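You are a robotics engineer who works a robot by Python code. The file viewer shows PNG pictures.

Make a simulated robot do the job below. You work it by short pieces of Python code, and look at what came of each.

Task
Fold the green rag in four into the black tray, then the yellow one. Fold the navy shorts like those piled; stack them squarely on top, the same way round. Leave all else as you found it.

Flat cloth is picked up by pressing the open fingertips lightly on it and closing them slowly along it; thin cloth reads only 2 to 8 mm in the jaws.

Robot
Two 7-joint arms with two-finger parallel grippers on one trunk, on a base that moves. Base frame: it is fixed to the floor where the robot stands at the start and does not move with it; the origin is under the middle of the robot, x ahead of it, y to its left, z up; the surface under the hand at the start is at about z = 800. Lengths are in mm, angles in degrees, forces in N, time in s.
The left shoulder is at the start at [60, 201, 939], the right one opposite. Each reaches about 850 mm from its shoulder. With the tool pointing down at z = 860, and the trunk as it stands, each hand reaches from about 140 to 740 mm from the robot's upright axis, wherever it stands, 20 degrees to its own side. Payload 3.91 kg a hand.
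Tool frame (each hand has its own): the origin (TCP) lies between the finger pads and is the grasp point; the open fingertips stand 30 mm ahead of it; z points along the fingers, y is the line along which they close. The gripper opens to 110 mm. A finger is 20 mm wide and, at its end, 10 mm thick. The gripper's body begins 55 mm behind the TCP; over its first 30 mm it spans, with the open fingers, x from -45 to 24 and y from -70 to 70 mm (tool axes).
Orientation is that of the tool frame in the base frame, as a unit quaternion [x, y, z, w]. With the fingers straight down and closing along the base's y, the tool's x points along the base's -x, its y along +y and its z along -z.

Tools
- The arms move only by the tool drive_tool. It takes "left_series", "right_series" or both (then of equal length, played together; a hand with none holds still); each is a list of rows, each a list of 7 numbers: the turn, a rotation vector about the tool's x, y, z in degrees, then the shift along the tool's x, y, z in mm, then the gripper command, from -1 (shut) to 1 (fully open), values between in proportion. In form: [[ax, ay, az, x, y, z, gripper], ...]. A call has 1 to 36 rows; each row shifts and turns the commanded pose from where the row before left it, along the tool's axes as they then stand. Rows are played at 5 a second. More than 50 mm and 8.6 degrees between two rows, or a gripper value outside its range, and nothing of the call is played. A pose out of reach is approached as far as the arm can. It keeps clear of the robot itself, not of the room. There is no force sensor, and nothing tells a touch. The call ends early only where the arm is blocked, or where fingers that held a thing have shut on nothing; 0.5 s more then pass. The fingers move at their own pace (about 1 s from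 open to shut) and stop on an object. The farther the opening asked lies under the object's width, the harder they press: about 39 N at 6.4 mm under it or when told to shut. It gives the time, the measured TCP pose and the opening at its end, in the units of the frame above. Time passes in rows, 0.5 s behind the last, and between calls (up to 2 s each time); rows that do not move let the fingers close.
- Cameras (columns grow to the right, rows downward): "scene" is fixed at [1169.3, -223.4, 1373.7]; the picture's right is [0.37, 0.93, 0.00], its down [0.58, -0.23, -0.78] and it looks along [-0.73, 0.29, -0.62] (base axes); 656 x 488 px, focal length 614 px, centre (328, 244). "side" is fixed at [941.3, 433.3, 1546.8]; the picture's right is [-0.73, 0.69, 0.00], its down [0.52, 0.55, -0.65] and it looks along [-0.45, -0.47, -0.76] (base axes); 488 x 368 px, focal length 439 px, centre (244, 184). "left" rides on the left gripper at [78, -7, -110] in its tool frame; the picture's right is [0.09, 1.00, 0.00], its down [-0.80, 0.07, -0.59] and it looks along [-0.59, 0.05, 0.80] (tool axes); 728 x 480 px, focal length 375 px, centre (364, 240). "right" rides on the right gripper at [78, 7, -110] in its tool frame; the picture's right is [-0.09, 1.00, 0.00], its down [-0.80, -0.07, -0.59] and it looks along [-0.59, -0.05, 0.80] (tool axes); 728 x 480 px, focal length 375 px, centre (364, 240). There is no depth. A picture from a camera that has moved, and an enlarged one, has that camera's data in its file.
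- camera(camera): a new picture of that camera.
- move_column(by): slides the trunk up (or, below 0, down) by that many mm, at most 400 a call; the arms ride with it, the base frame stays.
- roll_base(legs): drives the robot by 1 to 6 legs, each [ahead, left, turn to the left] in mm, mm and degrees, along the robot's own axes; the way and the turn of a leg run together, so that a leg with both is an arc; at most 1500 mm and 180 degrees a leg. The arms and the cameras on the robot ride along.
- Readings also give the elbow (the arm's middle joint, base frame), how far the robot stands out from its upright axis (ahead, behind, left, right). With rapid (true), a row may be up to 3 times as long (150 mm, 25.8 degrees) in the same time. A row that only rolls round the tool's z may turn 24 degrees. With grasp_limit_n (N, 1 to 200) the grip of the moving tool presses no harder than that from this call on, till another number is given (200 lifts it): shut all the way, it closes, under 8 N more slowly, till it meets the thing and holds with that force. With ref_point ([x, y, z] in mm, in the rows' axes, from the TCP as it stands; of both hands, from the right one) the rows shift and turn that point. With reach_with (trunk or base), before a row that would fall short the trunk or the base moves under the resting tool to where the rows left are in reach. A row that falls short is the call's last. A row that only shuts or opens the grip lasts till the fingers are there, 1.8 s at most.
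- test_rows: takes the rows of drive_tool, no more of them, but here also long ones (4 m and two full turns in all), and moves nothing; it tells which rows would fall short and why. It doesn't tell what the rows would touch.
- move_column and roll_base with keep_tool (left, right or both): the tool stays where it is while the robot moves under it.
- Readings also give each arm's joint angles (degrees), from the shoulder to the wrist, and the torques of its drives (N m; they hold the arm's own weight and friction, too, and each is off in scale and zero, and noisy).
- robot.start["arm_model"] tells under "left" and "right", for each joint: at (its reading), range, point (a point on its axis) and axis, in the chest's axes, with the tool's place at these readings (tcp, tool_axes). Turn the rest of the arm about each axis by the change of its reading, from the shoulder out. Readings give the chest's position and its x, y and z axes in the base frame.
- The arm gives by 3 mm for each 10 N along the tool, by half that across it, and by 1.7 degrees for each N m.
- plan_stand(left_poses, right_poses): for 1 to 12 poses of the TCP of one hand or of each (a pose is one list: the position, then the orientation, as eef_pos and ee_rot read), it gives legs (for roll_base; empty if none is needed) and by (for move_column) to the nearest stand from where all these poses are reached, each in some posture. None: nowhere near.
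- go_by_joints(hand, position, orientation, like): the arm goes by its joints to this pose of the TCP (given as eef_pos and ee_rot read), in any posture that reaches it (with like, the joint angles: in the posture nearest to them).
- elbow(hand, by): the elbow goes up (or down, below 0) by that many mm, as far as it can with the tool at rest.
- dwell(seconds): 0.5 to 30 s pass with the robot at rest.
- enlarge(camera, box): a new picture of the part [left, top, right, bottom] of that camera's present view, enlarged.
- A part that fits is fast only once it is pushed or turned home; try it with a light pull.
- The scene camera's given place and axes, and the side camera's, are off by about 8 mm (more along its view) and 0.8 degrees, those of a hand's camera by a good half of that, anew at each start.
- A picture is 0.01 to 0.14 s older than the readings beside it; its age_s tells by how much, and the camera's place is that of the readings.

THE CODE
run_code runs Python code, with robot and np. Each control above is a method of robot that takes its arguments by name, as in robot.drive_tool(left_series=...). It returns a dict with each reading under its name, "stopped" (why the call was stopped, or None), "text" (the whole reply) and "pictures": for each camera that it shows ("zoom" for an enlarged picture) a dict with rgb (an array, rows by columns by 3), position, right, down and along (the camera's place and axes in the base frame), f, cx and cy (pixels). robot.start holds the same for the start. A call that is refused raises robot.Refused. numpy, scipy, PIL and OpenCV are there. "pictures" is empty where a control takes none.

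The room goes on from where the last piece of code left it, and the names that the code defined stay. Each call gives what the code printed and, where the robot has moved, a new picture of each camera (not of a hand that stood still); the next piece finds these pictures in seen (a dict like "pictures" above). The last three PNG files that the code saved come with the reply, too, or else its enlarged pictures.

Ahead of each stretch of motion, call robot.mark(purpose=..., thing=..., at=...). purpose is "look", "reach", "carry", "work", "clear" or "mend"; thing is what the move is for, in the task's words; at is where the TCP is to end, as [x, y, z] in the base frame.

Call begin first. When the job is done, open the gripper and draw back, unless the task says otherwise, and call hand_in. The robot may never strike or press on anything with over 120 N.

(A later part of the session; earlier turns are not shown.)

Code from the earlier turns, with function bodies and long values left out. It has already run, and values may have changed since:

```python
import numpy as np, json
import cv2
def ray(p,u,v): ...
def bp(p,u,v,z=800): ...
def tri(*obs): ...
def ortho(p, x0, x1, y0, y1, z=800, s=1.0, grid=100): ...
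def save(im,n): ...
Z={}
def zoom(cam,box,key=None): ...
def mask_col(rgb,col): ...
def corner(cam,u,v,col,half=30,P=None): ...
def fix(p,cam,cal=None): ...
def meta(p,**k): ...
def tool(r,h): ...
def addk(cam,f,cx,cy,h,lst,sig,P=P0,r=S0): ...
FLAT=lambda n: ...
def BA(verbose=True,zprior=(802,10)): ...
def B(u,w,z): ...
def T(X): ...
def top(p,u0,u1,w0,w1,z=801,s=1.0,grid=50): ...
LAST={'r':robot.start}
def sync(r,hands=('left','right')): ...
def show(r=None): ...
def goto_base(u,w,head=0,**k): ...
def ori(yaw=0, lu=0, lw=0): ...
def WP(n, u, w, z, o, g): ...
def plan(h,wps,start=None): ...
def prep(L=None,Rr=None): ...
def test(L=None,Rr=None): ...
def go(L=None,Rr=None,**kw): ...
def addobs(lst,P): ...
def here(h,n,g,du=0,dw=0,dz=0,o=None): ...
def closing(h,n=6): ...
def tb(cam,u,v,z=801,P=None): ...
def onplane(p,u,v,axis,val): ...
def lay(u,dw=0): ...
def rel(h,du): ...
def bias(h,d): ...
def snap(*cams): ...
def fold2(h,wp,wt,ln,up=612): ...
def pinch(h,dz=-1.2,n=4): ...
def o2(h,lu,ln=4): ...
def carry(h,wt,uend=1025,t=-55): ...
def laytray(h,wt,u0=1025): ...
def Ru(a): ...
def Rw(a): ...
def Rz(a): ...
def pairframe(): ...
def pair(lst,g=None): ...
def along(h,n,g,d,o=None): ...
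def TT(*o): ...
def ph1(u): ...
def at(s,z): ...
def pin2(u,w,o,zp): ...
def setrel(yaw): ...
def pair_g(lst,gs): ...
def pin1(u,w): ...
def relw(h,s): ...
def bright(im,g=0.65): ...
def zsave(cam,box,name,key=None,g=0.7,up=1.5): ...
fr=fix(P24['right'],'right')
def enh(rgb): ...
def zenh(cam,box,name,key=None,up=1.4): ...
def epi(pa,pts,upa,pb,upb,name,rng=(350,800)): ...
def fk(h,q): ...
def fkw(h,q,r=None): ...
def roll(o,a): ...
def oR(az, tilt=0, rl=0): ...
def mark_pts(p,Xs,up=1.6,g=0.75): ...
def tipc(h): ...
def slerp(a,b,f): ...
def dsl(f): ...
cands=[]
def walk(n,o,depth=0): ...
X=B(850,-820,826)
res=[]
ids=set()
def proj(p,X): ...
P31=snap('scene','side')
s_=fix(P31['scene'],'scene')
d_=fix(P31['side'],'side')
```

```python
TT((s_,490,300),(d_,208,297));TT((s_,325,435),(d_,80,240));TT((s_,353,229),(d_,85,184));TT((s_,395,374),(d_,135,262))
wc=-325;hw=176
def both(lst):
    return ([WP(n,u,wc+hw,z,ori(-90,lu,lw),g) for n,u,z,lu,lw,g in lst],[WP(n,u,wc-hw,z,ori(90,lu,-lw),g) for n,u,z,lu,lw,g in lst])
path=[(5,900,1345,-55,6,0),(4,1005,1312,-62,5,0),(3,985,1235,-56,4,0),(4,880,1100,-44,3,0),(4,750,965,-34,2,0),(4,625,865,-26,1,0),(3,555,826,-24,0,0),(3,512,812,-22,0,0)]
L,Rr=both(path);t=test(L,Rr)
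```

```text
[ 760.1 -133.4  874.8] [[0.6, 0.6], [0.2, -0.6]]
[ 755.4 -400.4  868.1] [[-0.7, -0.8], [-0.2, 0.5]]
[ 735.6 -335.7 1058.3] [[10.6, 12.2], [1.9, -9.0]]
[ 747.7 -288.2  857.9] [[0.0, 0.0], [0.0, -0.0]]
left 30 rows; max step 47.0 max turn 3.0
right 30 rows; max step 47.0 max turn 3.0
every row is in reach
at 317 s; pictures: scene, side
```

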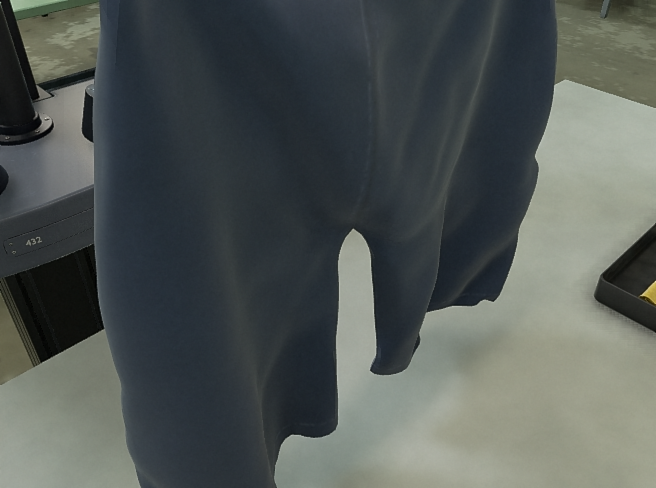

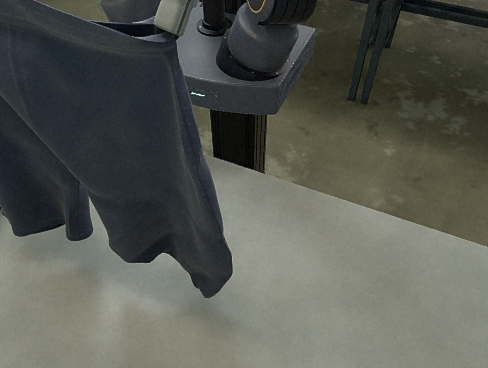

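```python
path=[(2,790,1338,-45,7,0),(3,922,1330,-56,6,0),(2,1008,1312,-62,5,0),(2,965,1262,-59,4,0),(4,832,1138,-47,3,0),(4,700,1012,-36,2,0),(4,580,888,-26,1,0),(2,535,838,-22,0,0),(3,497,812,-19,0,0)]
L,Rr=both(path);t=test(L,Rr)
if 'every row is in reach' in t['text']:
    robot.mark(purpose='work',thing='navy shorts',at=list(map(float,B(487,wc-hw,840))))
    r=go(L,Rr)
```

```text
left 26 rows; max step 53.6 max turn 3.7
right 26 rows; max step 53.6 max turn 3.7
every row is in reach
left 26 rows; max step 53.6 max turn 3.7
right 26 rows; max step 53.6 max turn 3.7
Traceback (most recent call last):
  File "code129", line 5, in <module>
    r=go(L,Rr)
  File "code8", line 53, in go
    k,end=prep(L,Rr);r=robot.drive_tool(**k,**kw);LAST['r']=r
                       ~~~~~~~~~~~~~~~~^^^^^^^^^^
Refused: row 6 steps farther than a row can; nothing moved
at 317 s; pictures: scene, side
```

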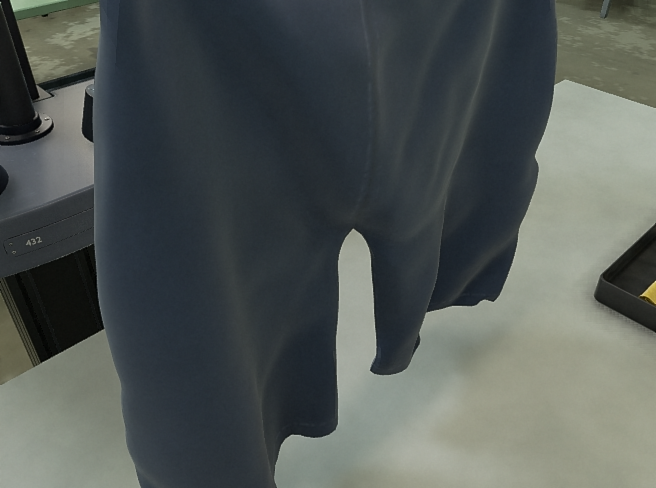

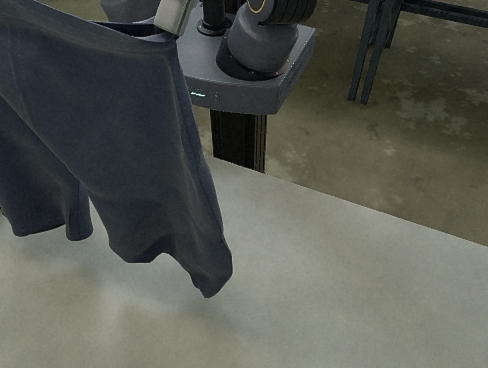

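```python
path=[(2,790,1338,-45,7,0),(3,922,1330,-56,6,0),(1,967,1324,-59,5.5,0),(1,1006,1312,-62,5,0),(1,992,1288,-61,4.5,0),(1,962,1260,-59,4,0),(4,832,1138,-47,3,0),(4,700,1012,-36,2,0),(4,580,888,-26,1,0),(2,535,838,-22,0,0),(3,497,812,-19,0,0)]
L,Rr=both(path);t=test(L,Rr)
def oksteps(L,Rr):
    k,_=prep(L,Rr)
    return all(np.linalg.norm(np.array(v)[:,3:6],axis=1).max()<50 and np.linalg.norm(np.array(v)[:,:3],axis=1).max()<8.6 for v in k.values())
if 'every row is in reach' in t['text'] and oksteps(L,Rr):
    robot.mark(purpose='work',thing='navy shorts',at=list(map(float,B(487,wc-hw,840))))
    r=go(L,Rr)
```

```text
left 26 rows; max step 45.6 max turn 3.7
right 26 rows; max step 46.3 max turn 3.7
every row is in reach
left 26 rows; max step 45.6 max turn 3.7
right 26 rows; max step 46.3 max turn 3.7
left 26 rows; max step 45.6 max turn 3.7
right 26 rows; max step 46.3 max turn 3.7
t 323.1 stopped: None base [325.7, -326.0, 21.9] chest z 1138.0
left tip [ 494.9 -148.5  813.1] err [-2.1  0.4  1.1] ang 0.3 w 3.2 q [57.1, 50.7, 28.9, 141.6, -146.1, 43.7, 11.4] tq [-2.9, -14.83, 0.93, 0.27, -0.07, 0.3, -0.05]
right tip [ 496.2 -498.8  814.4] err [-0.8  1.9  2.3] ang 0.6 w 3.4 q [-8.2, 64.1, 14.4, 137.5, -131.1, 49.8, 57.3] tq [-3.09, -10.66, 1.95, 0.07, -0.01, 0.18, -0.01]
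at 323 s; pictures: scene, right, left, side
```

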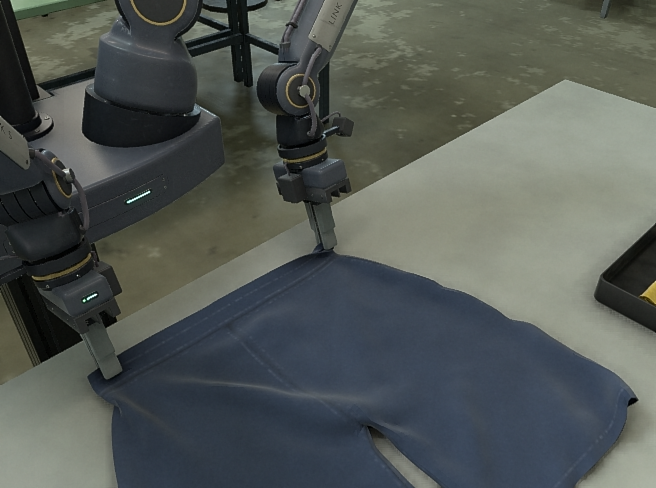

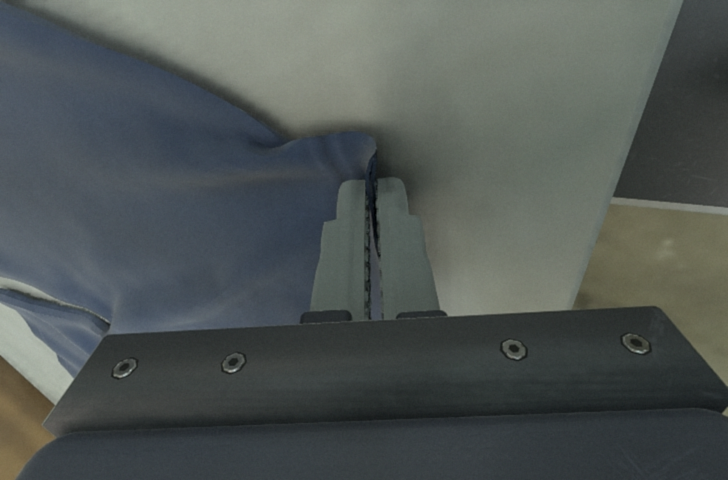

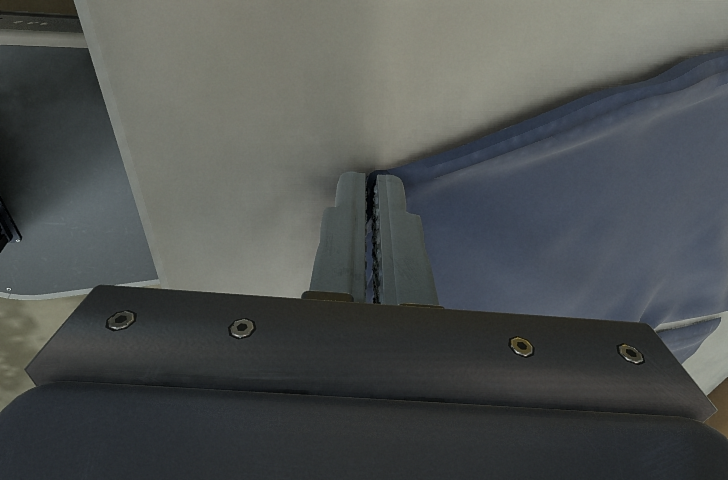

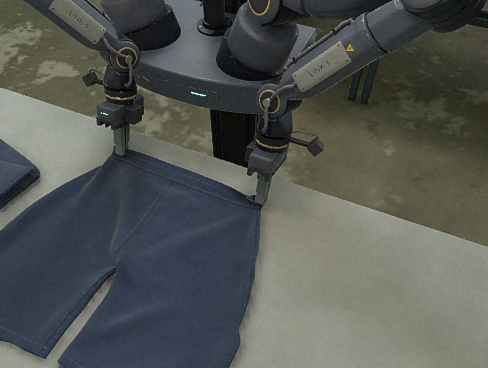

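```python
P32=snap('scene','side','left','right')
a=enh(bright(top(fix(P32['side'],'side'),430,1060,-700,40,805,1.5,50),0.75));save(a,'a.png')
b=enh(bright(top(fix(P32['scene'],'scene'),430,1060,-700,40,805,1.5,50),0.75));save(b,'b.png')
zenh('side',[90,120,290,250],'c.png','w7d',up=2.2)
```

```text
at 323 s; pictures: a.png, b.png, c.png
```

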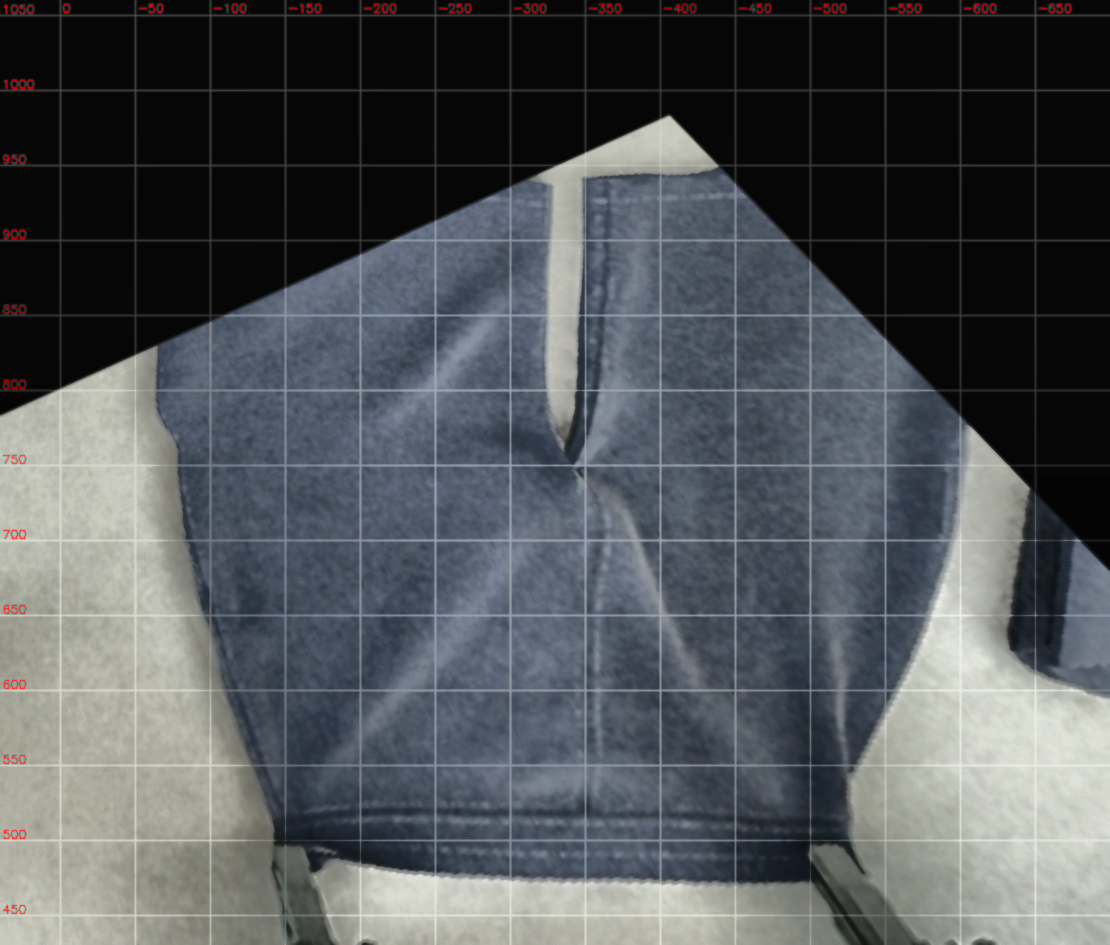

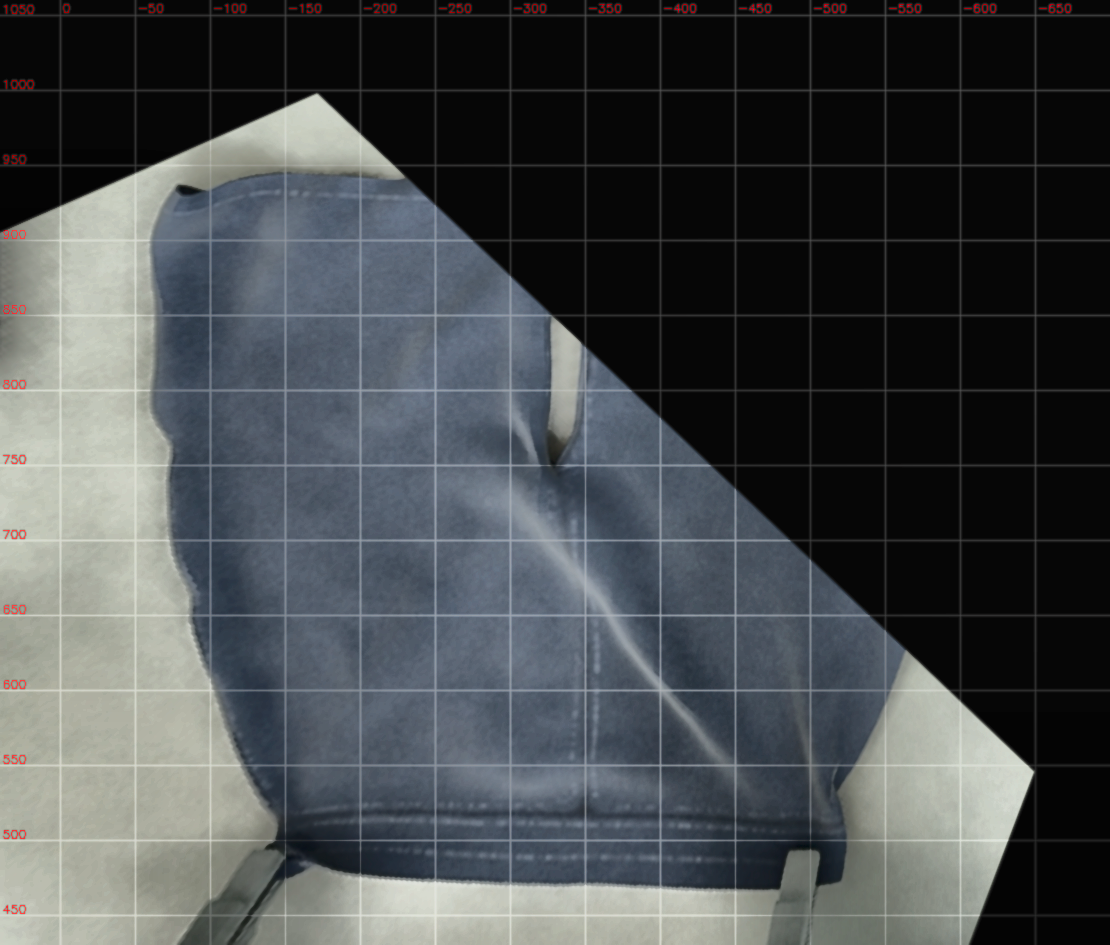

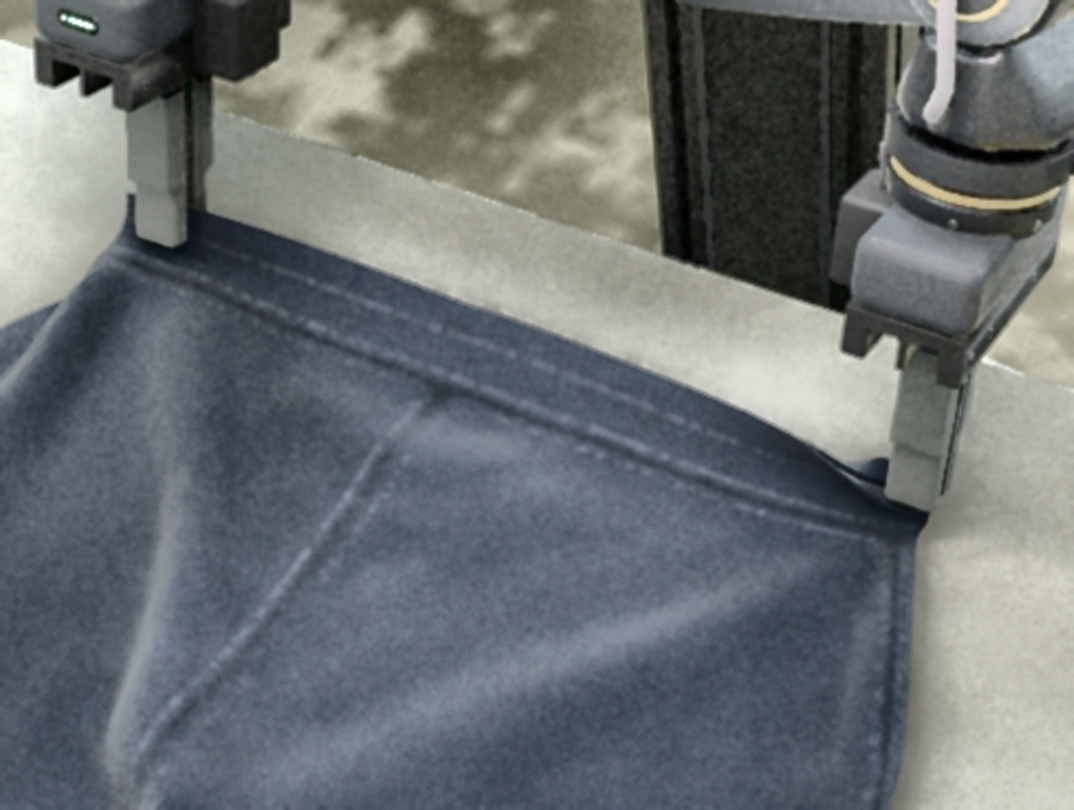

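```python
wl,wr=wc+hw,wc-hw
L=[WP(2,496,wl,811,ori(-90,-16),22),WP(2,482,wl,806.5,ori(-90,-7),24),WP(2,458,wl,806.5,ori(-90,-4),24),WP(2,456,wl,845,ori(-85,-4),34),
   WP(4,560,-170,915,ori(-62,-6),55),WP(5,760,-270,930,ori(-24,-8),78),WP(4,872,-336,890,ori(0,-6),90)]
Rr=[WP(2,496,wr,811,ori(90,-16),22),WP(2,482,wr,806.5,ori(90,-7),24),WP(2,458,wr,806.5,ori(90,-4),24),WP(2,456,wr,845,ori(85,-4),34),
   WP(4,478,-485,890,ori(62,0),50),WP(5,490,-400,900,ori(24,4),68),WP(4,490,-336,885,ori(0,5),78)]
t=test(L,Rr);print(oksteps(L,Rr))
```

```text
left 21 rows; max step 49.6 max turn 7.6
right 21 rows; max step 22.9 max turn 7.6
every row is in reach
left 21 rows; max step 49.6 max turn 7.6
right 21 rows; max step 22.9 max turn 7.6
True
at 323 s; pictures: scene, side
```

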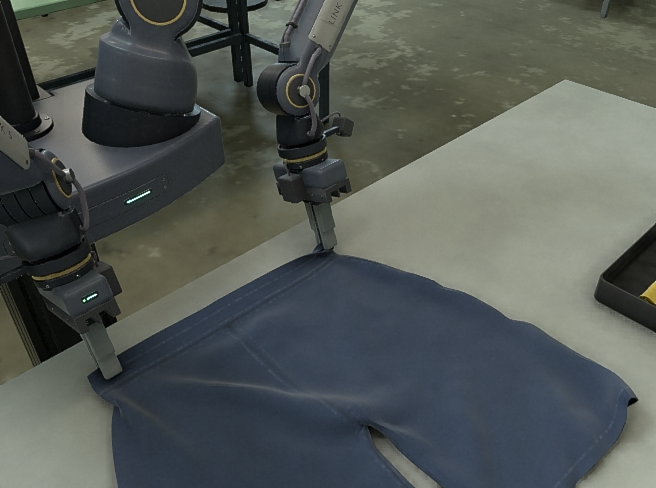

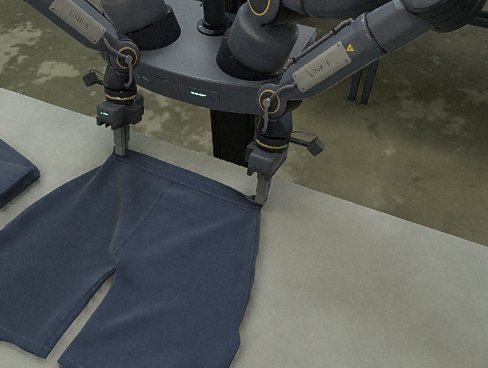

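```python
L=[WP(2,496,wl,811,ori(-90,-16),22),WP(2,482,wl,806.5,ori(-90,-7),24),WP(2,458,wl,806.5,ori(-90,-4),24),WP(2,456,wl,845,ori(-85,-4),34),WP(3,500,-155,905,ori(-68,-5),50)]
Rr=[WP(2,496,wr,811,ori(90,-16),22),WP(2,482,wr,806.5,ori(90,-7),24),WP(2,458,wr,806.5,ori(90,-4),24),WP(2,456,wr,845,ori(85,-4),34),WP(3,475,-490,890,ori(68,0),50)]
robot.mark(purpose='clear',thing='navy shorts',at=list(map(float,B(475,-490,920))))
r=go(L,Rr)
P33=snap('scene','side','left','right')
save(enh(bright(top(fix(P33['side'],'side'),430,1000,-680,0,805,1.6,50),0.75)),'a.png')
zenh('side',[90,120,290,250],'b.png','w8d',up=2.2)
zenh('scene',[60,220,380,440],'c.png','w8s',up=1.7)
```

```text
left 11 rows; max step 30.0 max turn 5.7
right 11 rows; max step 23.5 max turn 5.8
t 325.8 stopped: None base [325.7, -326.0, 21.9] chest z 1138.4
left tip [ 498.5 -155.2  905.6] err [-1.3 -0.1  0.6] ang 0.4 w 50.0 q [40.3, 25.0, 29.8, 135.8, -70.7, 32.3, -17.8] tq [-3.45, -13.29, 1.22, -3.03, 0.06, 0.01, -0.02]
right tip [ 474.1 -489.1  892.1] err [-0.9  0.7  2.1] ang 0.4 w 50.4 q [-8.8, 43.4, 20.7, 131.7, -65.9, 35.2, 20.9] tq [-3.43, -10.02, 2.36, -2.25, -0.28, -0.09, 0.06]
at 326 s; pictures: scene, right, left, side, a.png, b.png, c.png
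```

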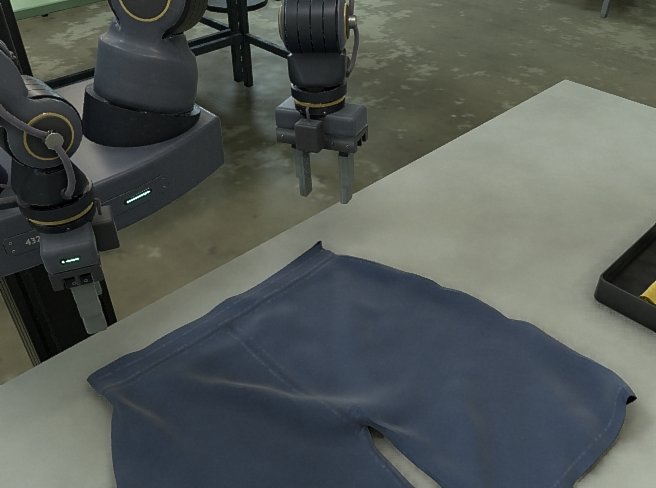

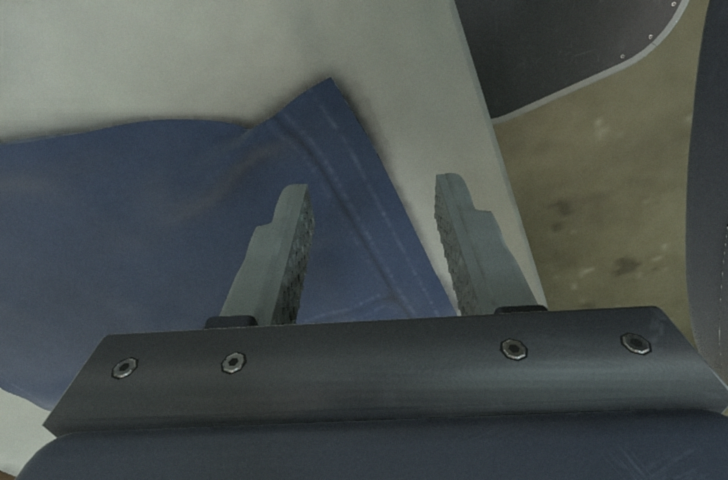

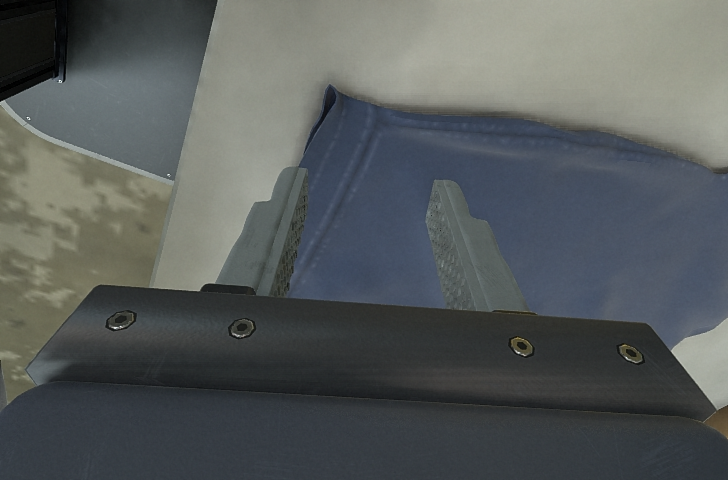

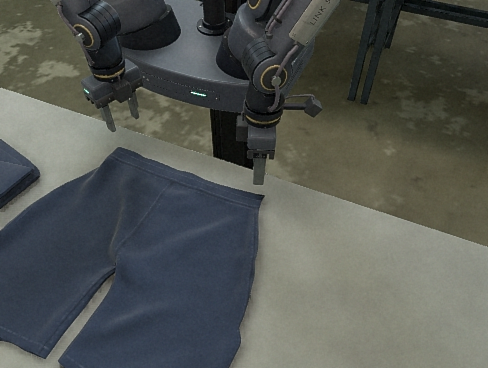

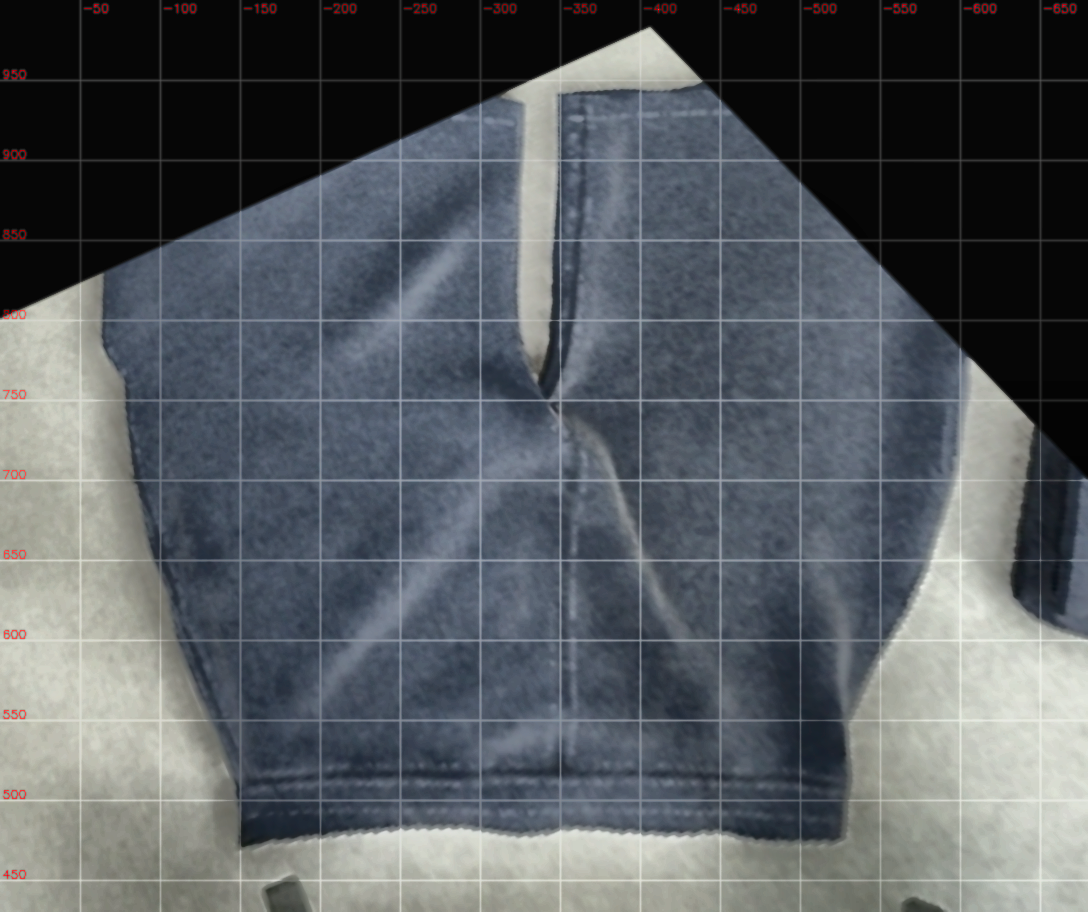

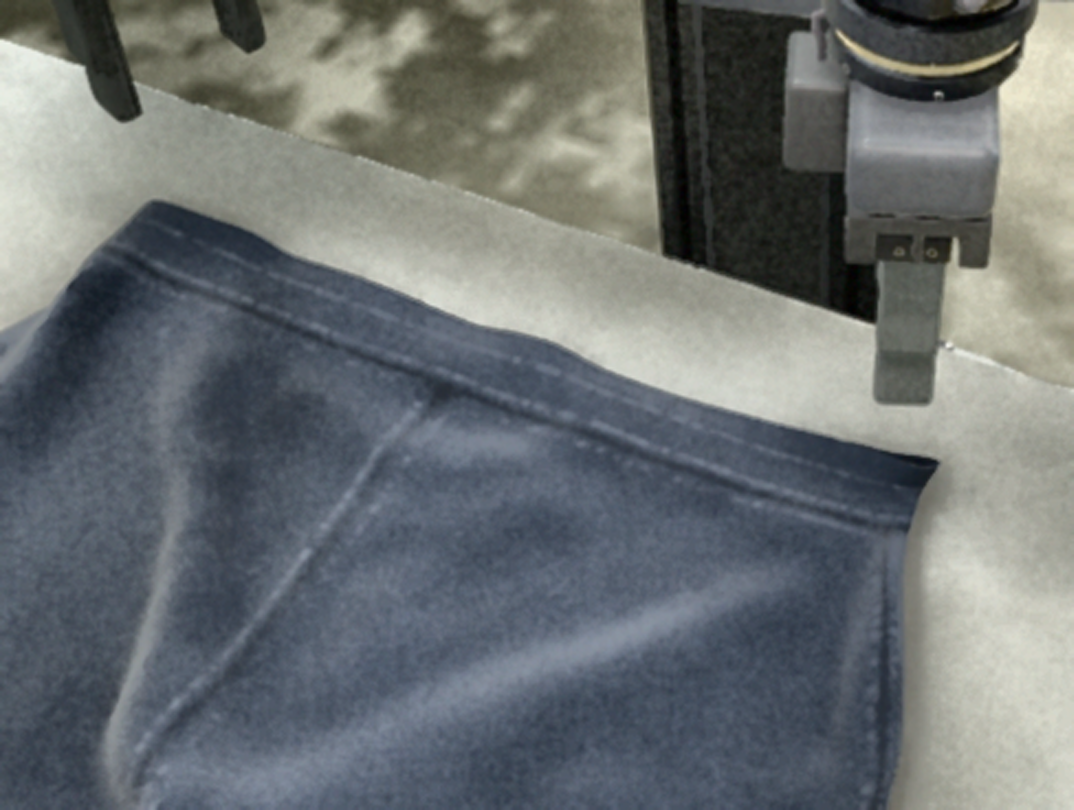

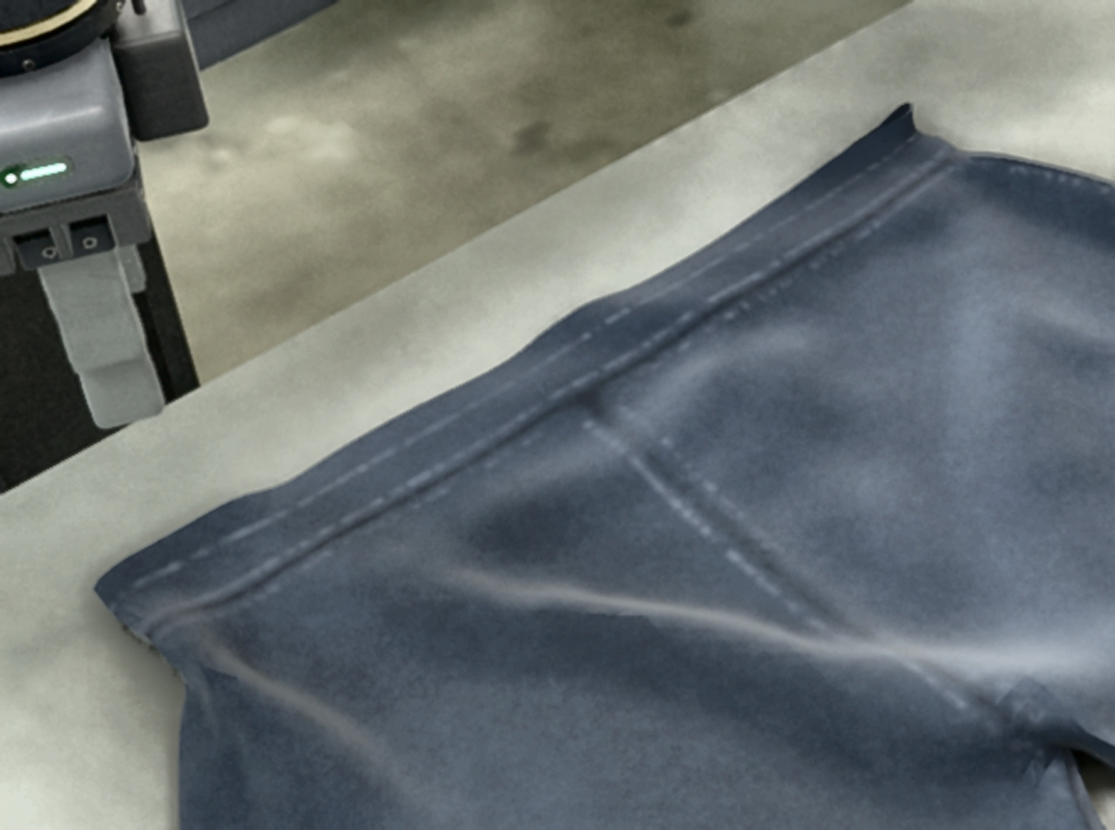

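```python
S=fix(Z['w8s'],'scene');D=fix(Z['w8d'],'side')
cl=TT((S,907/1.7,103/1.7),(D,937/2.2,461/2.2));cr=TT((S,95/1.7,587/1.7),(D,152/2.2,202/2.2))
TT((S,585/1.7,398/1.7),(D,437/2.2,390/2.2));print((cl+cr)/2)
L=[WP(5,690,-235,935,ori(-36,-8),72),WP(5,876,-338,893,ori(0,-5),90)]
Rr=[WP(5,480,-420,900,ori(34,4),66),WP(5,478,-336,880,ori(0,5),78)]
t=test(L,Rr)
if 'every row is in reach' in t['text'] and oksteps(L,Rr):
    robot.mark(purpose='reach',thing='navy shorts',at=list(map(float,B(906,-338,833))))
    r=go(L,Rr)
    goto_base(212,-423.5);show()
```

```text
[ 477.1 -147.5  813.1] [[-0.1, -0.1], [-0.0, 0.1]]
[ 479.6 -523.   808.2] [[-0.4, -0.4], [-0.1, 0.3]]
[ 523.1 -351.5  809.5] [[0.6, 0.7], [0.1, -0.6]]
[ 478.34813195 -335.26997342  810.66498381]
left 10 rows; max step 45.7 max turn 7.2
right 10 rows; max step 19.1 max turn 6.8
every row is in reach
left 10 rows; max step 45.7 max turn 7.2
right 10 rows; max step 19.1 max turn 6.8
left 10 rows; max step 45.7 max turn 7.2
right 10 rows; max step 19.1 max turn 6.8
t 328.5 stopped: None base [325.7, -326.0, 21.9] chest z 1138.3
left tip [ 874.9 -336.3  891. ] err [-0.8  1.6 -2. ] ang 0.6 w 89.9 q [-3.1, 80.7, 25.9, 32.4, -49.1, 73.1, 23.9] tq [-8.72, -27.27, 1.15, -4.94, -0.04, -0.2, -0.03]
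right tip [ 476.7 -334.8  882.4] err [-1.4  1.1  2.4] ang 0.4 w 78.1 q [-34.4, 58.3, 14.1, 108.0, -37.8, 39.0, 79.0] tq [-2.61, -13.56, 3.3, -3.74, -0.18, 0.03, 0.02]
base uw [ 211.3 -421.8    0. ] -0.1
t 329.9 stopped: None base [352.3, -313.8, 21.6] chest z 1138.3
left tip [ 905.6 -338.2  891.3] err [0. 0. 0.] ang 0.0 w 89.9 q [-3.1, 80.6, 26.0, 32.6, -49.1, 72.9, 23.9] tq [-8.73, -27.18, 1.12, -5.39, 0.04, -0.11, -0.02]
right tip [ 507.3 -335.8  882.5] err [0. 0. 0.] ang 0.0 w 78.1 q [-34.4, 58.2, 14.1, 108.1, -37.8, 39.0, 79.0] tq [-3.29, -13.5, 3.05, -4.13, -0.16, 0.02, 0.04]
at 330 s; pictures: scene, right, left, side
```

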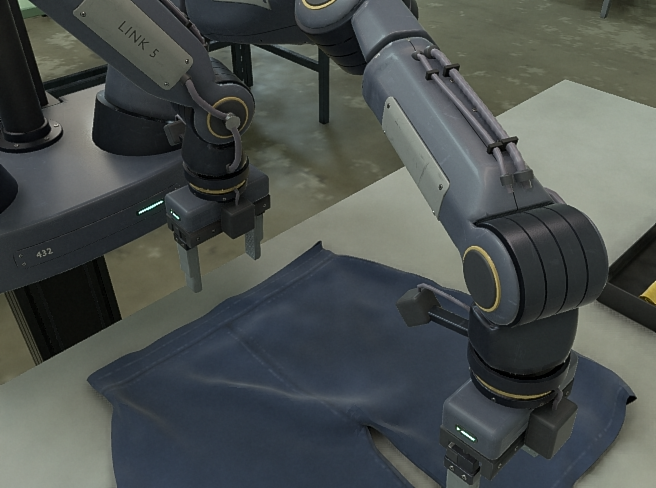

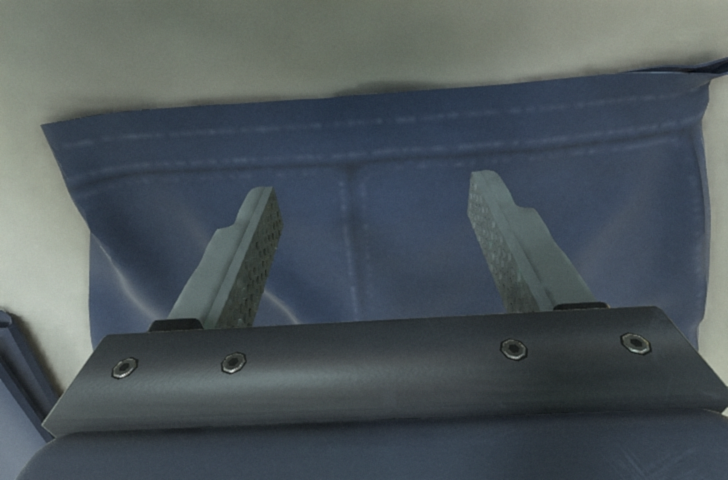

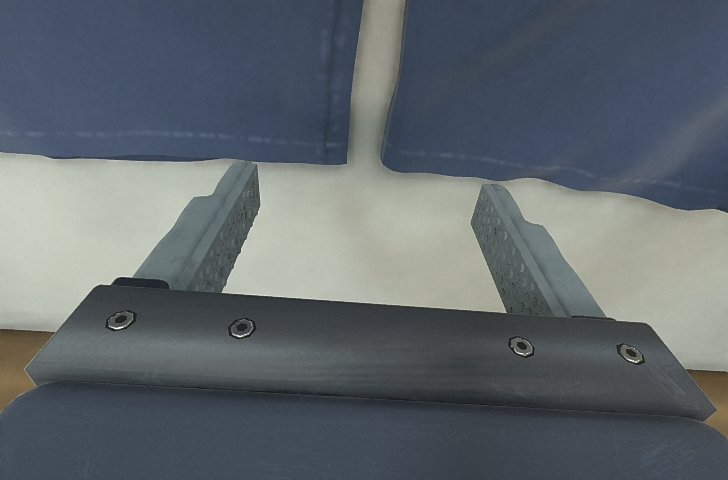

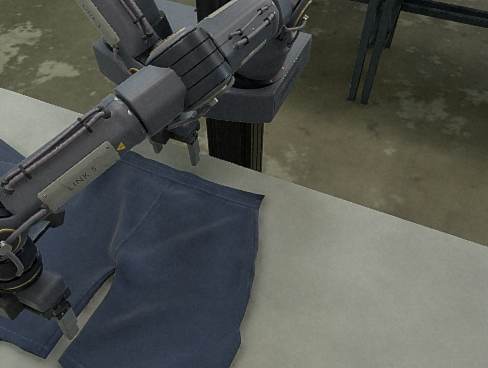

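```python
P34=snap('scene','side','left','right')
pl=fix(P34['left'],'left');pr=fix(P34['right'],'right')
for nm,p,u,v,z in [('Rleg inner',pl,347,163,803),('Lleg inner',pl,382,165,805),('Lleg hem',pl,400,172,803),('Rin2',pl,362,10,803),('Lin2',pl,405,10,803),('waistR',pr,42,124,808),('waistL',pr,735,62,813),('waist mid',pr,370,93,808)]:
    print(nm,onplane(p,u,v,2,z))
def armpts(h,r=None):
    r=r or LAST['r'];p,Rm,o=fkw(h,r[h+'_joint angles'],r);return [T(x) for x in (o[1],o[3],o[5],p)]
def segd(a,b,c,d):
    s=np.linspace(0,1,30)[:,None];A=a+(b-a)*s;C=c+(d-c)*s
    return np.linalg.norm(A[:,None]-C[None],axis=2).min()
def clear(r=None):
    a=armpts('left',r);b=armpts('right',r)
    print([x.round(0).tolist() for x in a],[x.round(0).tolist() for x in b])
    print([[round(segd(a[i],a[i+1],b[j],b[j+1])) for j in range(3)] for i in range(3)])
clear()
a=enh(bright(top(pl,820,1000,-640,-40,804,1.8,50),0.75));b=enh(bright(top(pr,430,620,-640,-40,806,1.8,50),0.75))
save(np.vstack([a,b]),'a.png')
```

```text
Rleg inner [ 940.2 -349.1  803. ]
Lleg inner [ 938.4 -326.3  805. ]
Lleg hem [ 943.5 -313.5  803. ]
Rin2 [ 853.1 -346.9  803. ]
Lin2 [ 851.1 -325.2  803. ]
waistR [ 480.7 -523.   808. ]
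waistL [ 477.8 -148.2  813. ]
waist mid [ 478.8 -334.5  808. ]
[[273.0, -220.0, 1139.0], [606.0, -219.0, 1196.0], [885.0, -340.0, 1127.0], [902.0, -339.0, 923.0]] [[272.0, -623.0, 1138.0], [509.0, -532.0, 1361.0], [526.0, -338.0, 1118.0], [509.0, -337.0, 913.0]]
[[360, 135, 135], [367, 164, 164], [483, 359, 359]]
at 330 s; pictures: a.png
```

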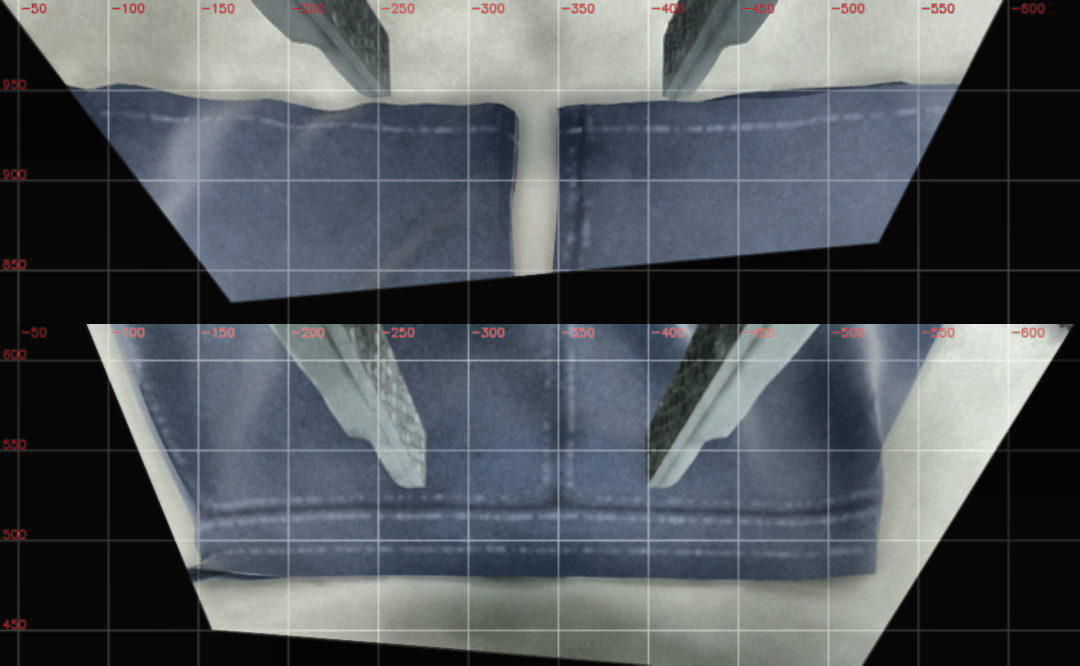

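```python
oFl=ori(0,-6);oNr=ori(0,5)
L=[WP(4,910,-337.5,815,oFl,84),WP(3,910,-337.5,801,oFl,84)]
Rr=[WP(4,505,-335,815,oNr,78),WP(3,505,-335,800.5,oNr,78)]
t=test(L,Rr)
if 'every row is in reach' in t['text'] and oksteps(L,Rr):
    robot.mark(purpose='reach',thing='navy shorts',at=list(map(float,B(907,-337.5,831))))
    r=go(L,Rr);clear()
```

```text
left 7 rows; max step 26.0 max turn 0.4
right 7 rows; max step 22.6 max turn 0.1
every row is in reach
left 7 rows; max step 26.0 max turn 0.4
right 7 rows; max step 22.6 max turn 0.1
left 7 rows; max step 26.0 max turn 0.4
right 7 rows; max step 22.6 max turn 0.1
t 331.6 stopped: None base [352.2, -313.8, 21.6] chest z 1138.7
left tip [ 910.3 -337.5  803. ] err [ 0.4 -0.1  2. ] ang 0.2 w 84.0 q [-1.7, 90.4, 23.6, 27.1, -49.4, 65.4, 22.2] tq [-7.79, -23.07, 0.56, -4.48, 0.07, -0.01, -0.06]
right tip [ 505.  -334.8  803.8] err [-0.2  0.1  3.3] ang 0.4 w 78.3 q [-37.0, 69.9, 7.1, 105.4, -42.0, 28.4, 82.0] tq [-3.38, -10.6, 2.25, -2.71, -0.07, -0.37, 0.09]
[[272.0, -220.0, 1139.0], [610.0, -231.0, 1140.0], [885.0, -339.0, 1038.0], [906.0, -338.0, 834.0]] [[271.0, -623.0, 1139.0], [525.0, -484.0, 1314.0], [523.0, -336.0, 1039.0], [506.0, -336.0, 834.0]]
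[[309, 143, 148], [318, 165, 170], [476, 362, 362]]
at 332 s; pictures: scene, right, left, side
```

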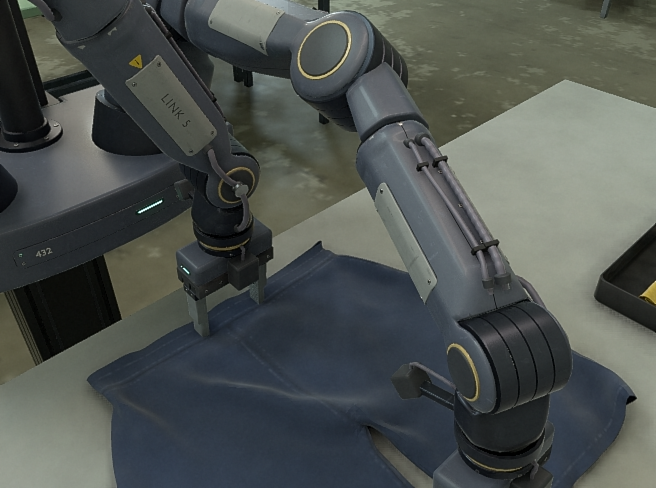

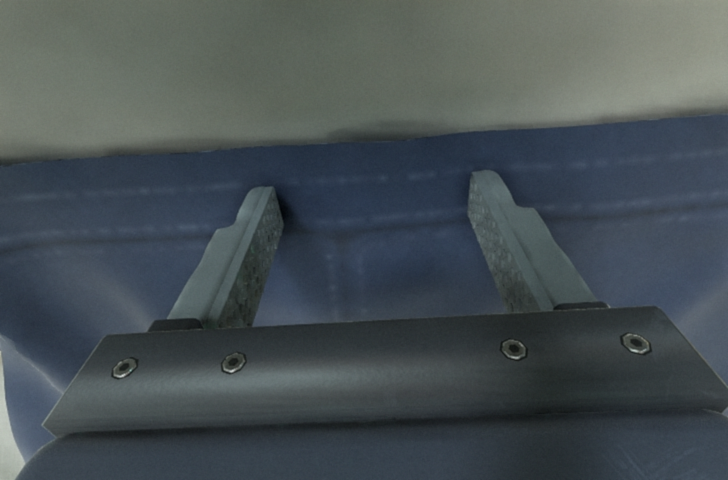

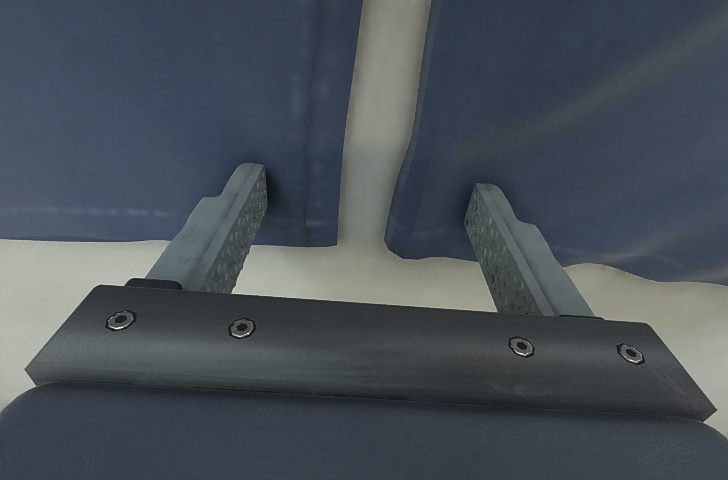

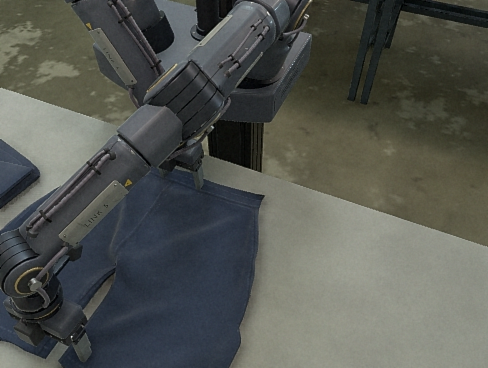

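```python
L=[WP(1,910,-337.5,800.2,oFl,82),WP(6,910,-337.5,800.2,oFl,12),WP(1,910,-337.5,800.6,oFl,0),WP(2,910,-337.5,801.5,oFl,0),WP(3,909,-337.5,830,oFl,0)]
Rr=[WP(1,505,-335,800.7,oNr,77),WP(6,505,-335,800.7,oNr,12),WP(1,505,-335,801,oNr,0),WP(2,505,-335,802,oNr,0),WP(3,505,-335,830,oNr,0)]
robot.mark(purpose='work',thing='navy shorts',at=list(map(float,B(906,-337.5,860))))
r=go(L,Rr)
zenh('left',[250,60,500,310],'a.png','p1l',up=1.6);zenh('right',[250,60,500,310],'b.png','p1r',up=1.6)
```

```text
left 13 rows; max step 13.9 max turn 0.0
right 13 rows; max step 13.6 max turn 0.0
t 341.6 stopped: None base [352.2, -313.8, 21.6] chest z 1137.6
left tip [ 909.7 -337.4  829.6] err [ 0.8  0.2 -0.4] ang 0.3 w 4.9 q [-1.9, 86.3, 23.5, 30.9, -48.7, 66.5, 23.2] tq [-8.94, -27.2, 1.11, -5.77, 0.09, -0.08, -0.04]
right tip [ 505.4 -335.   830. ] err [0.5 0.1 0. ] ang 0.2 w 8.4 q [-35.8, 65.9, 10.1, 106.4, -41.0, 32.9, 81.5] tq [-4.0, -14.45, 3.18, -2.99, -0.03, 0.08, 0.1]
at 342 s; pictures: scene, right, left, side, a.png, b.png
```

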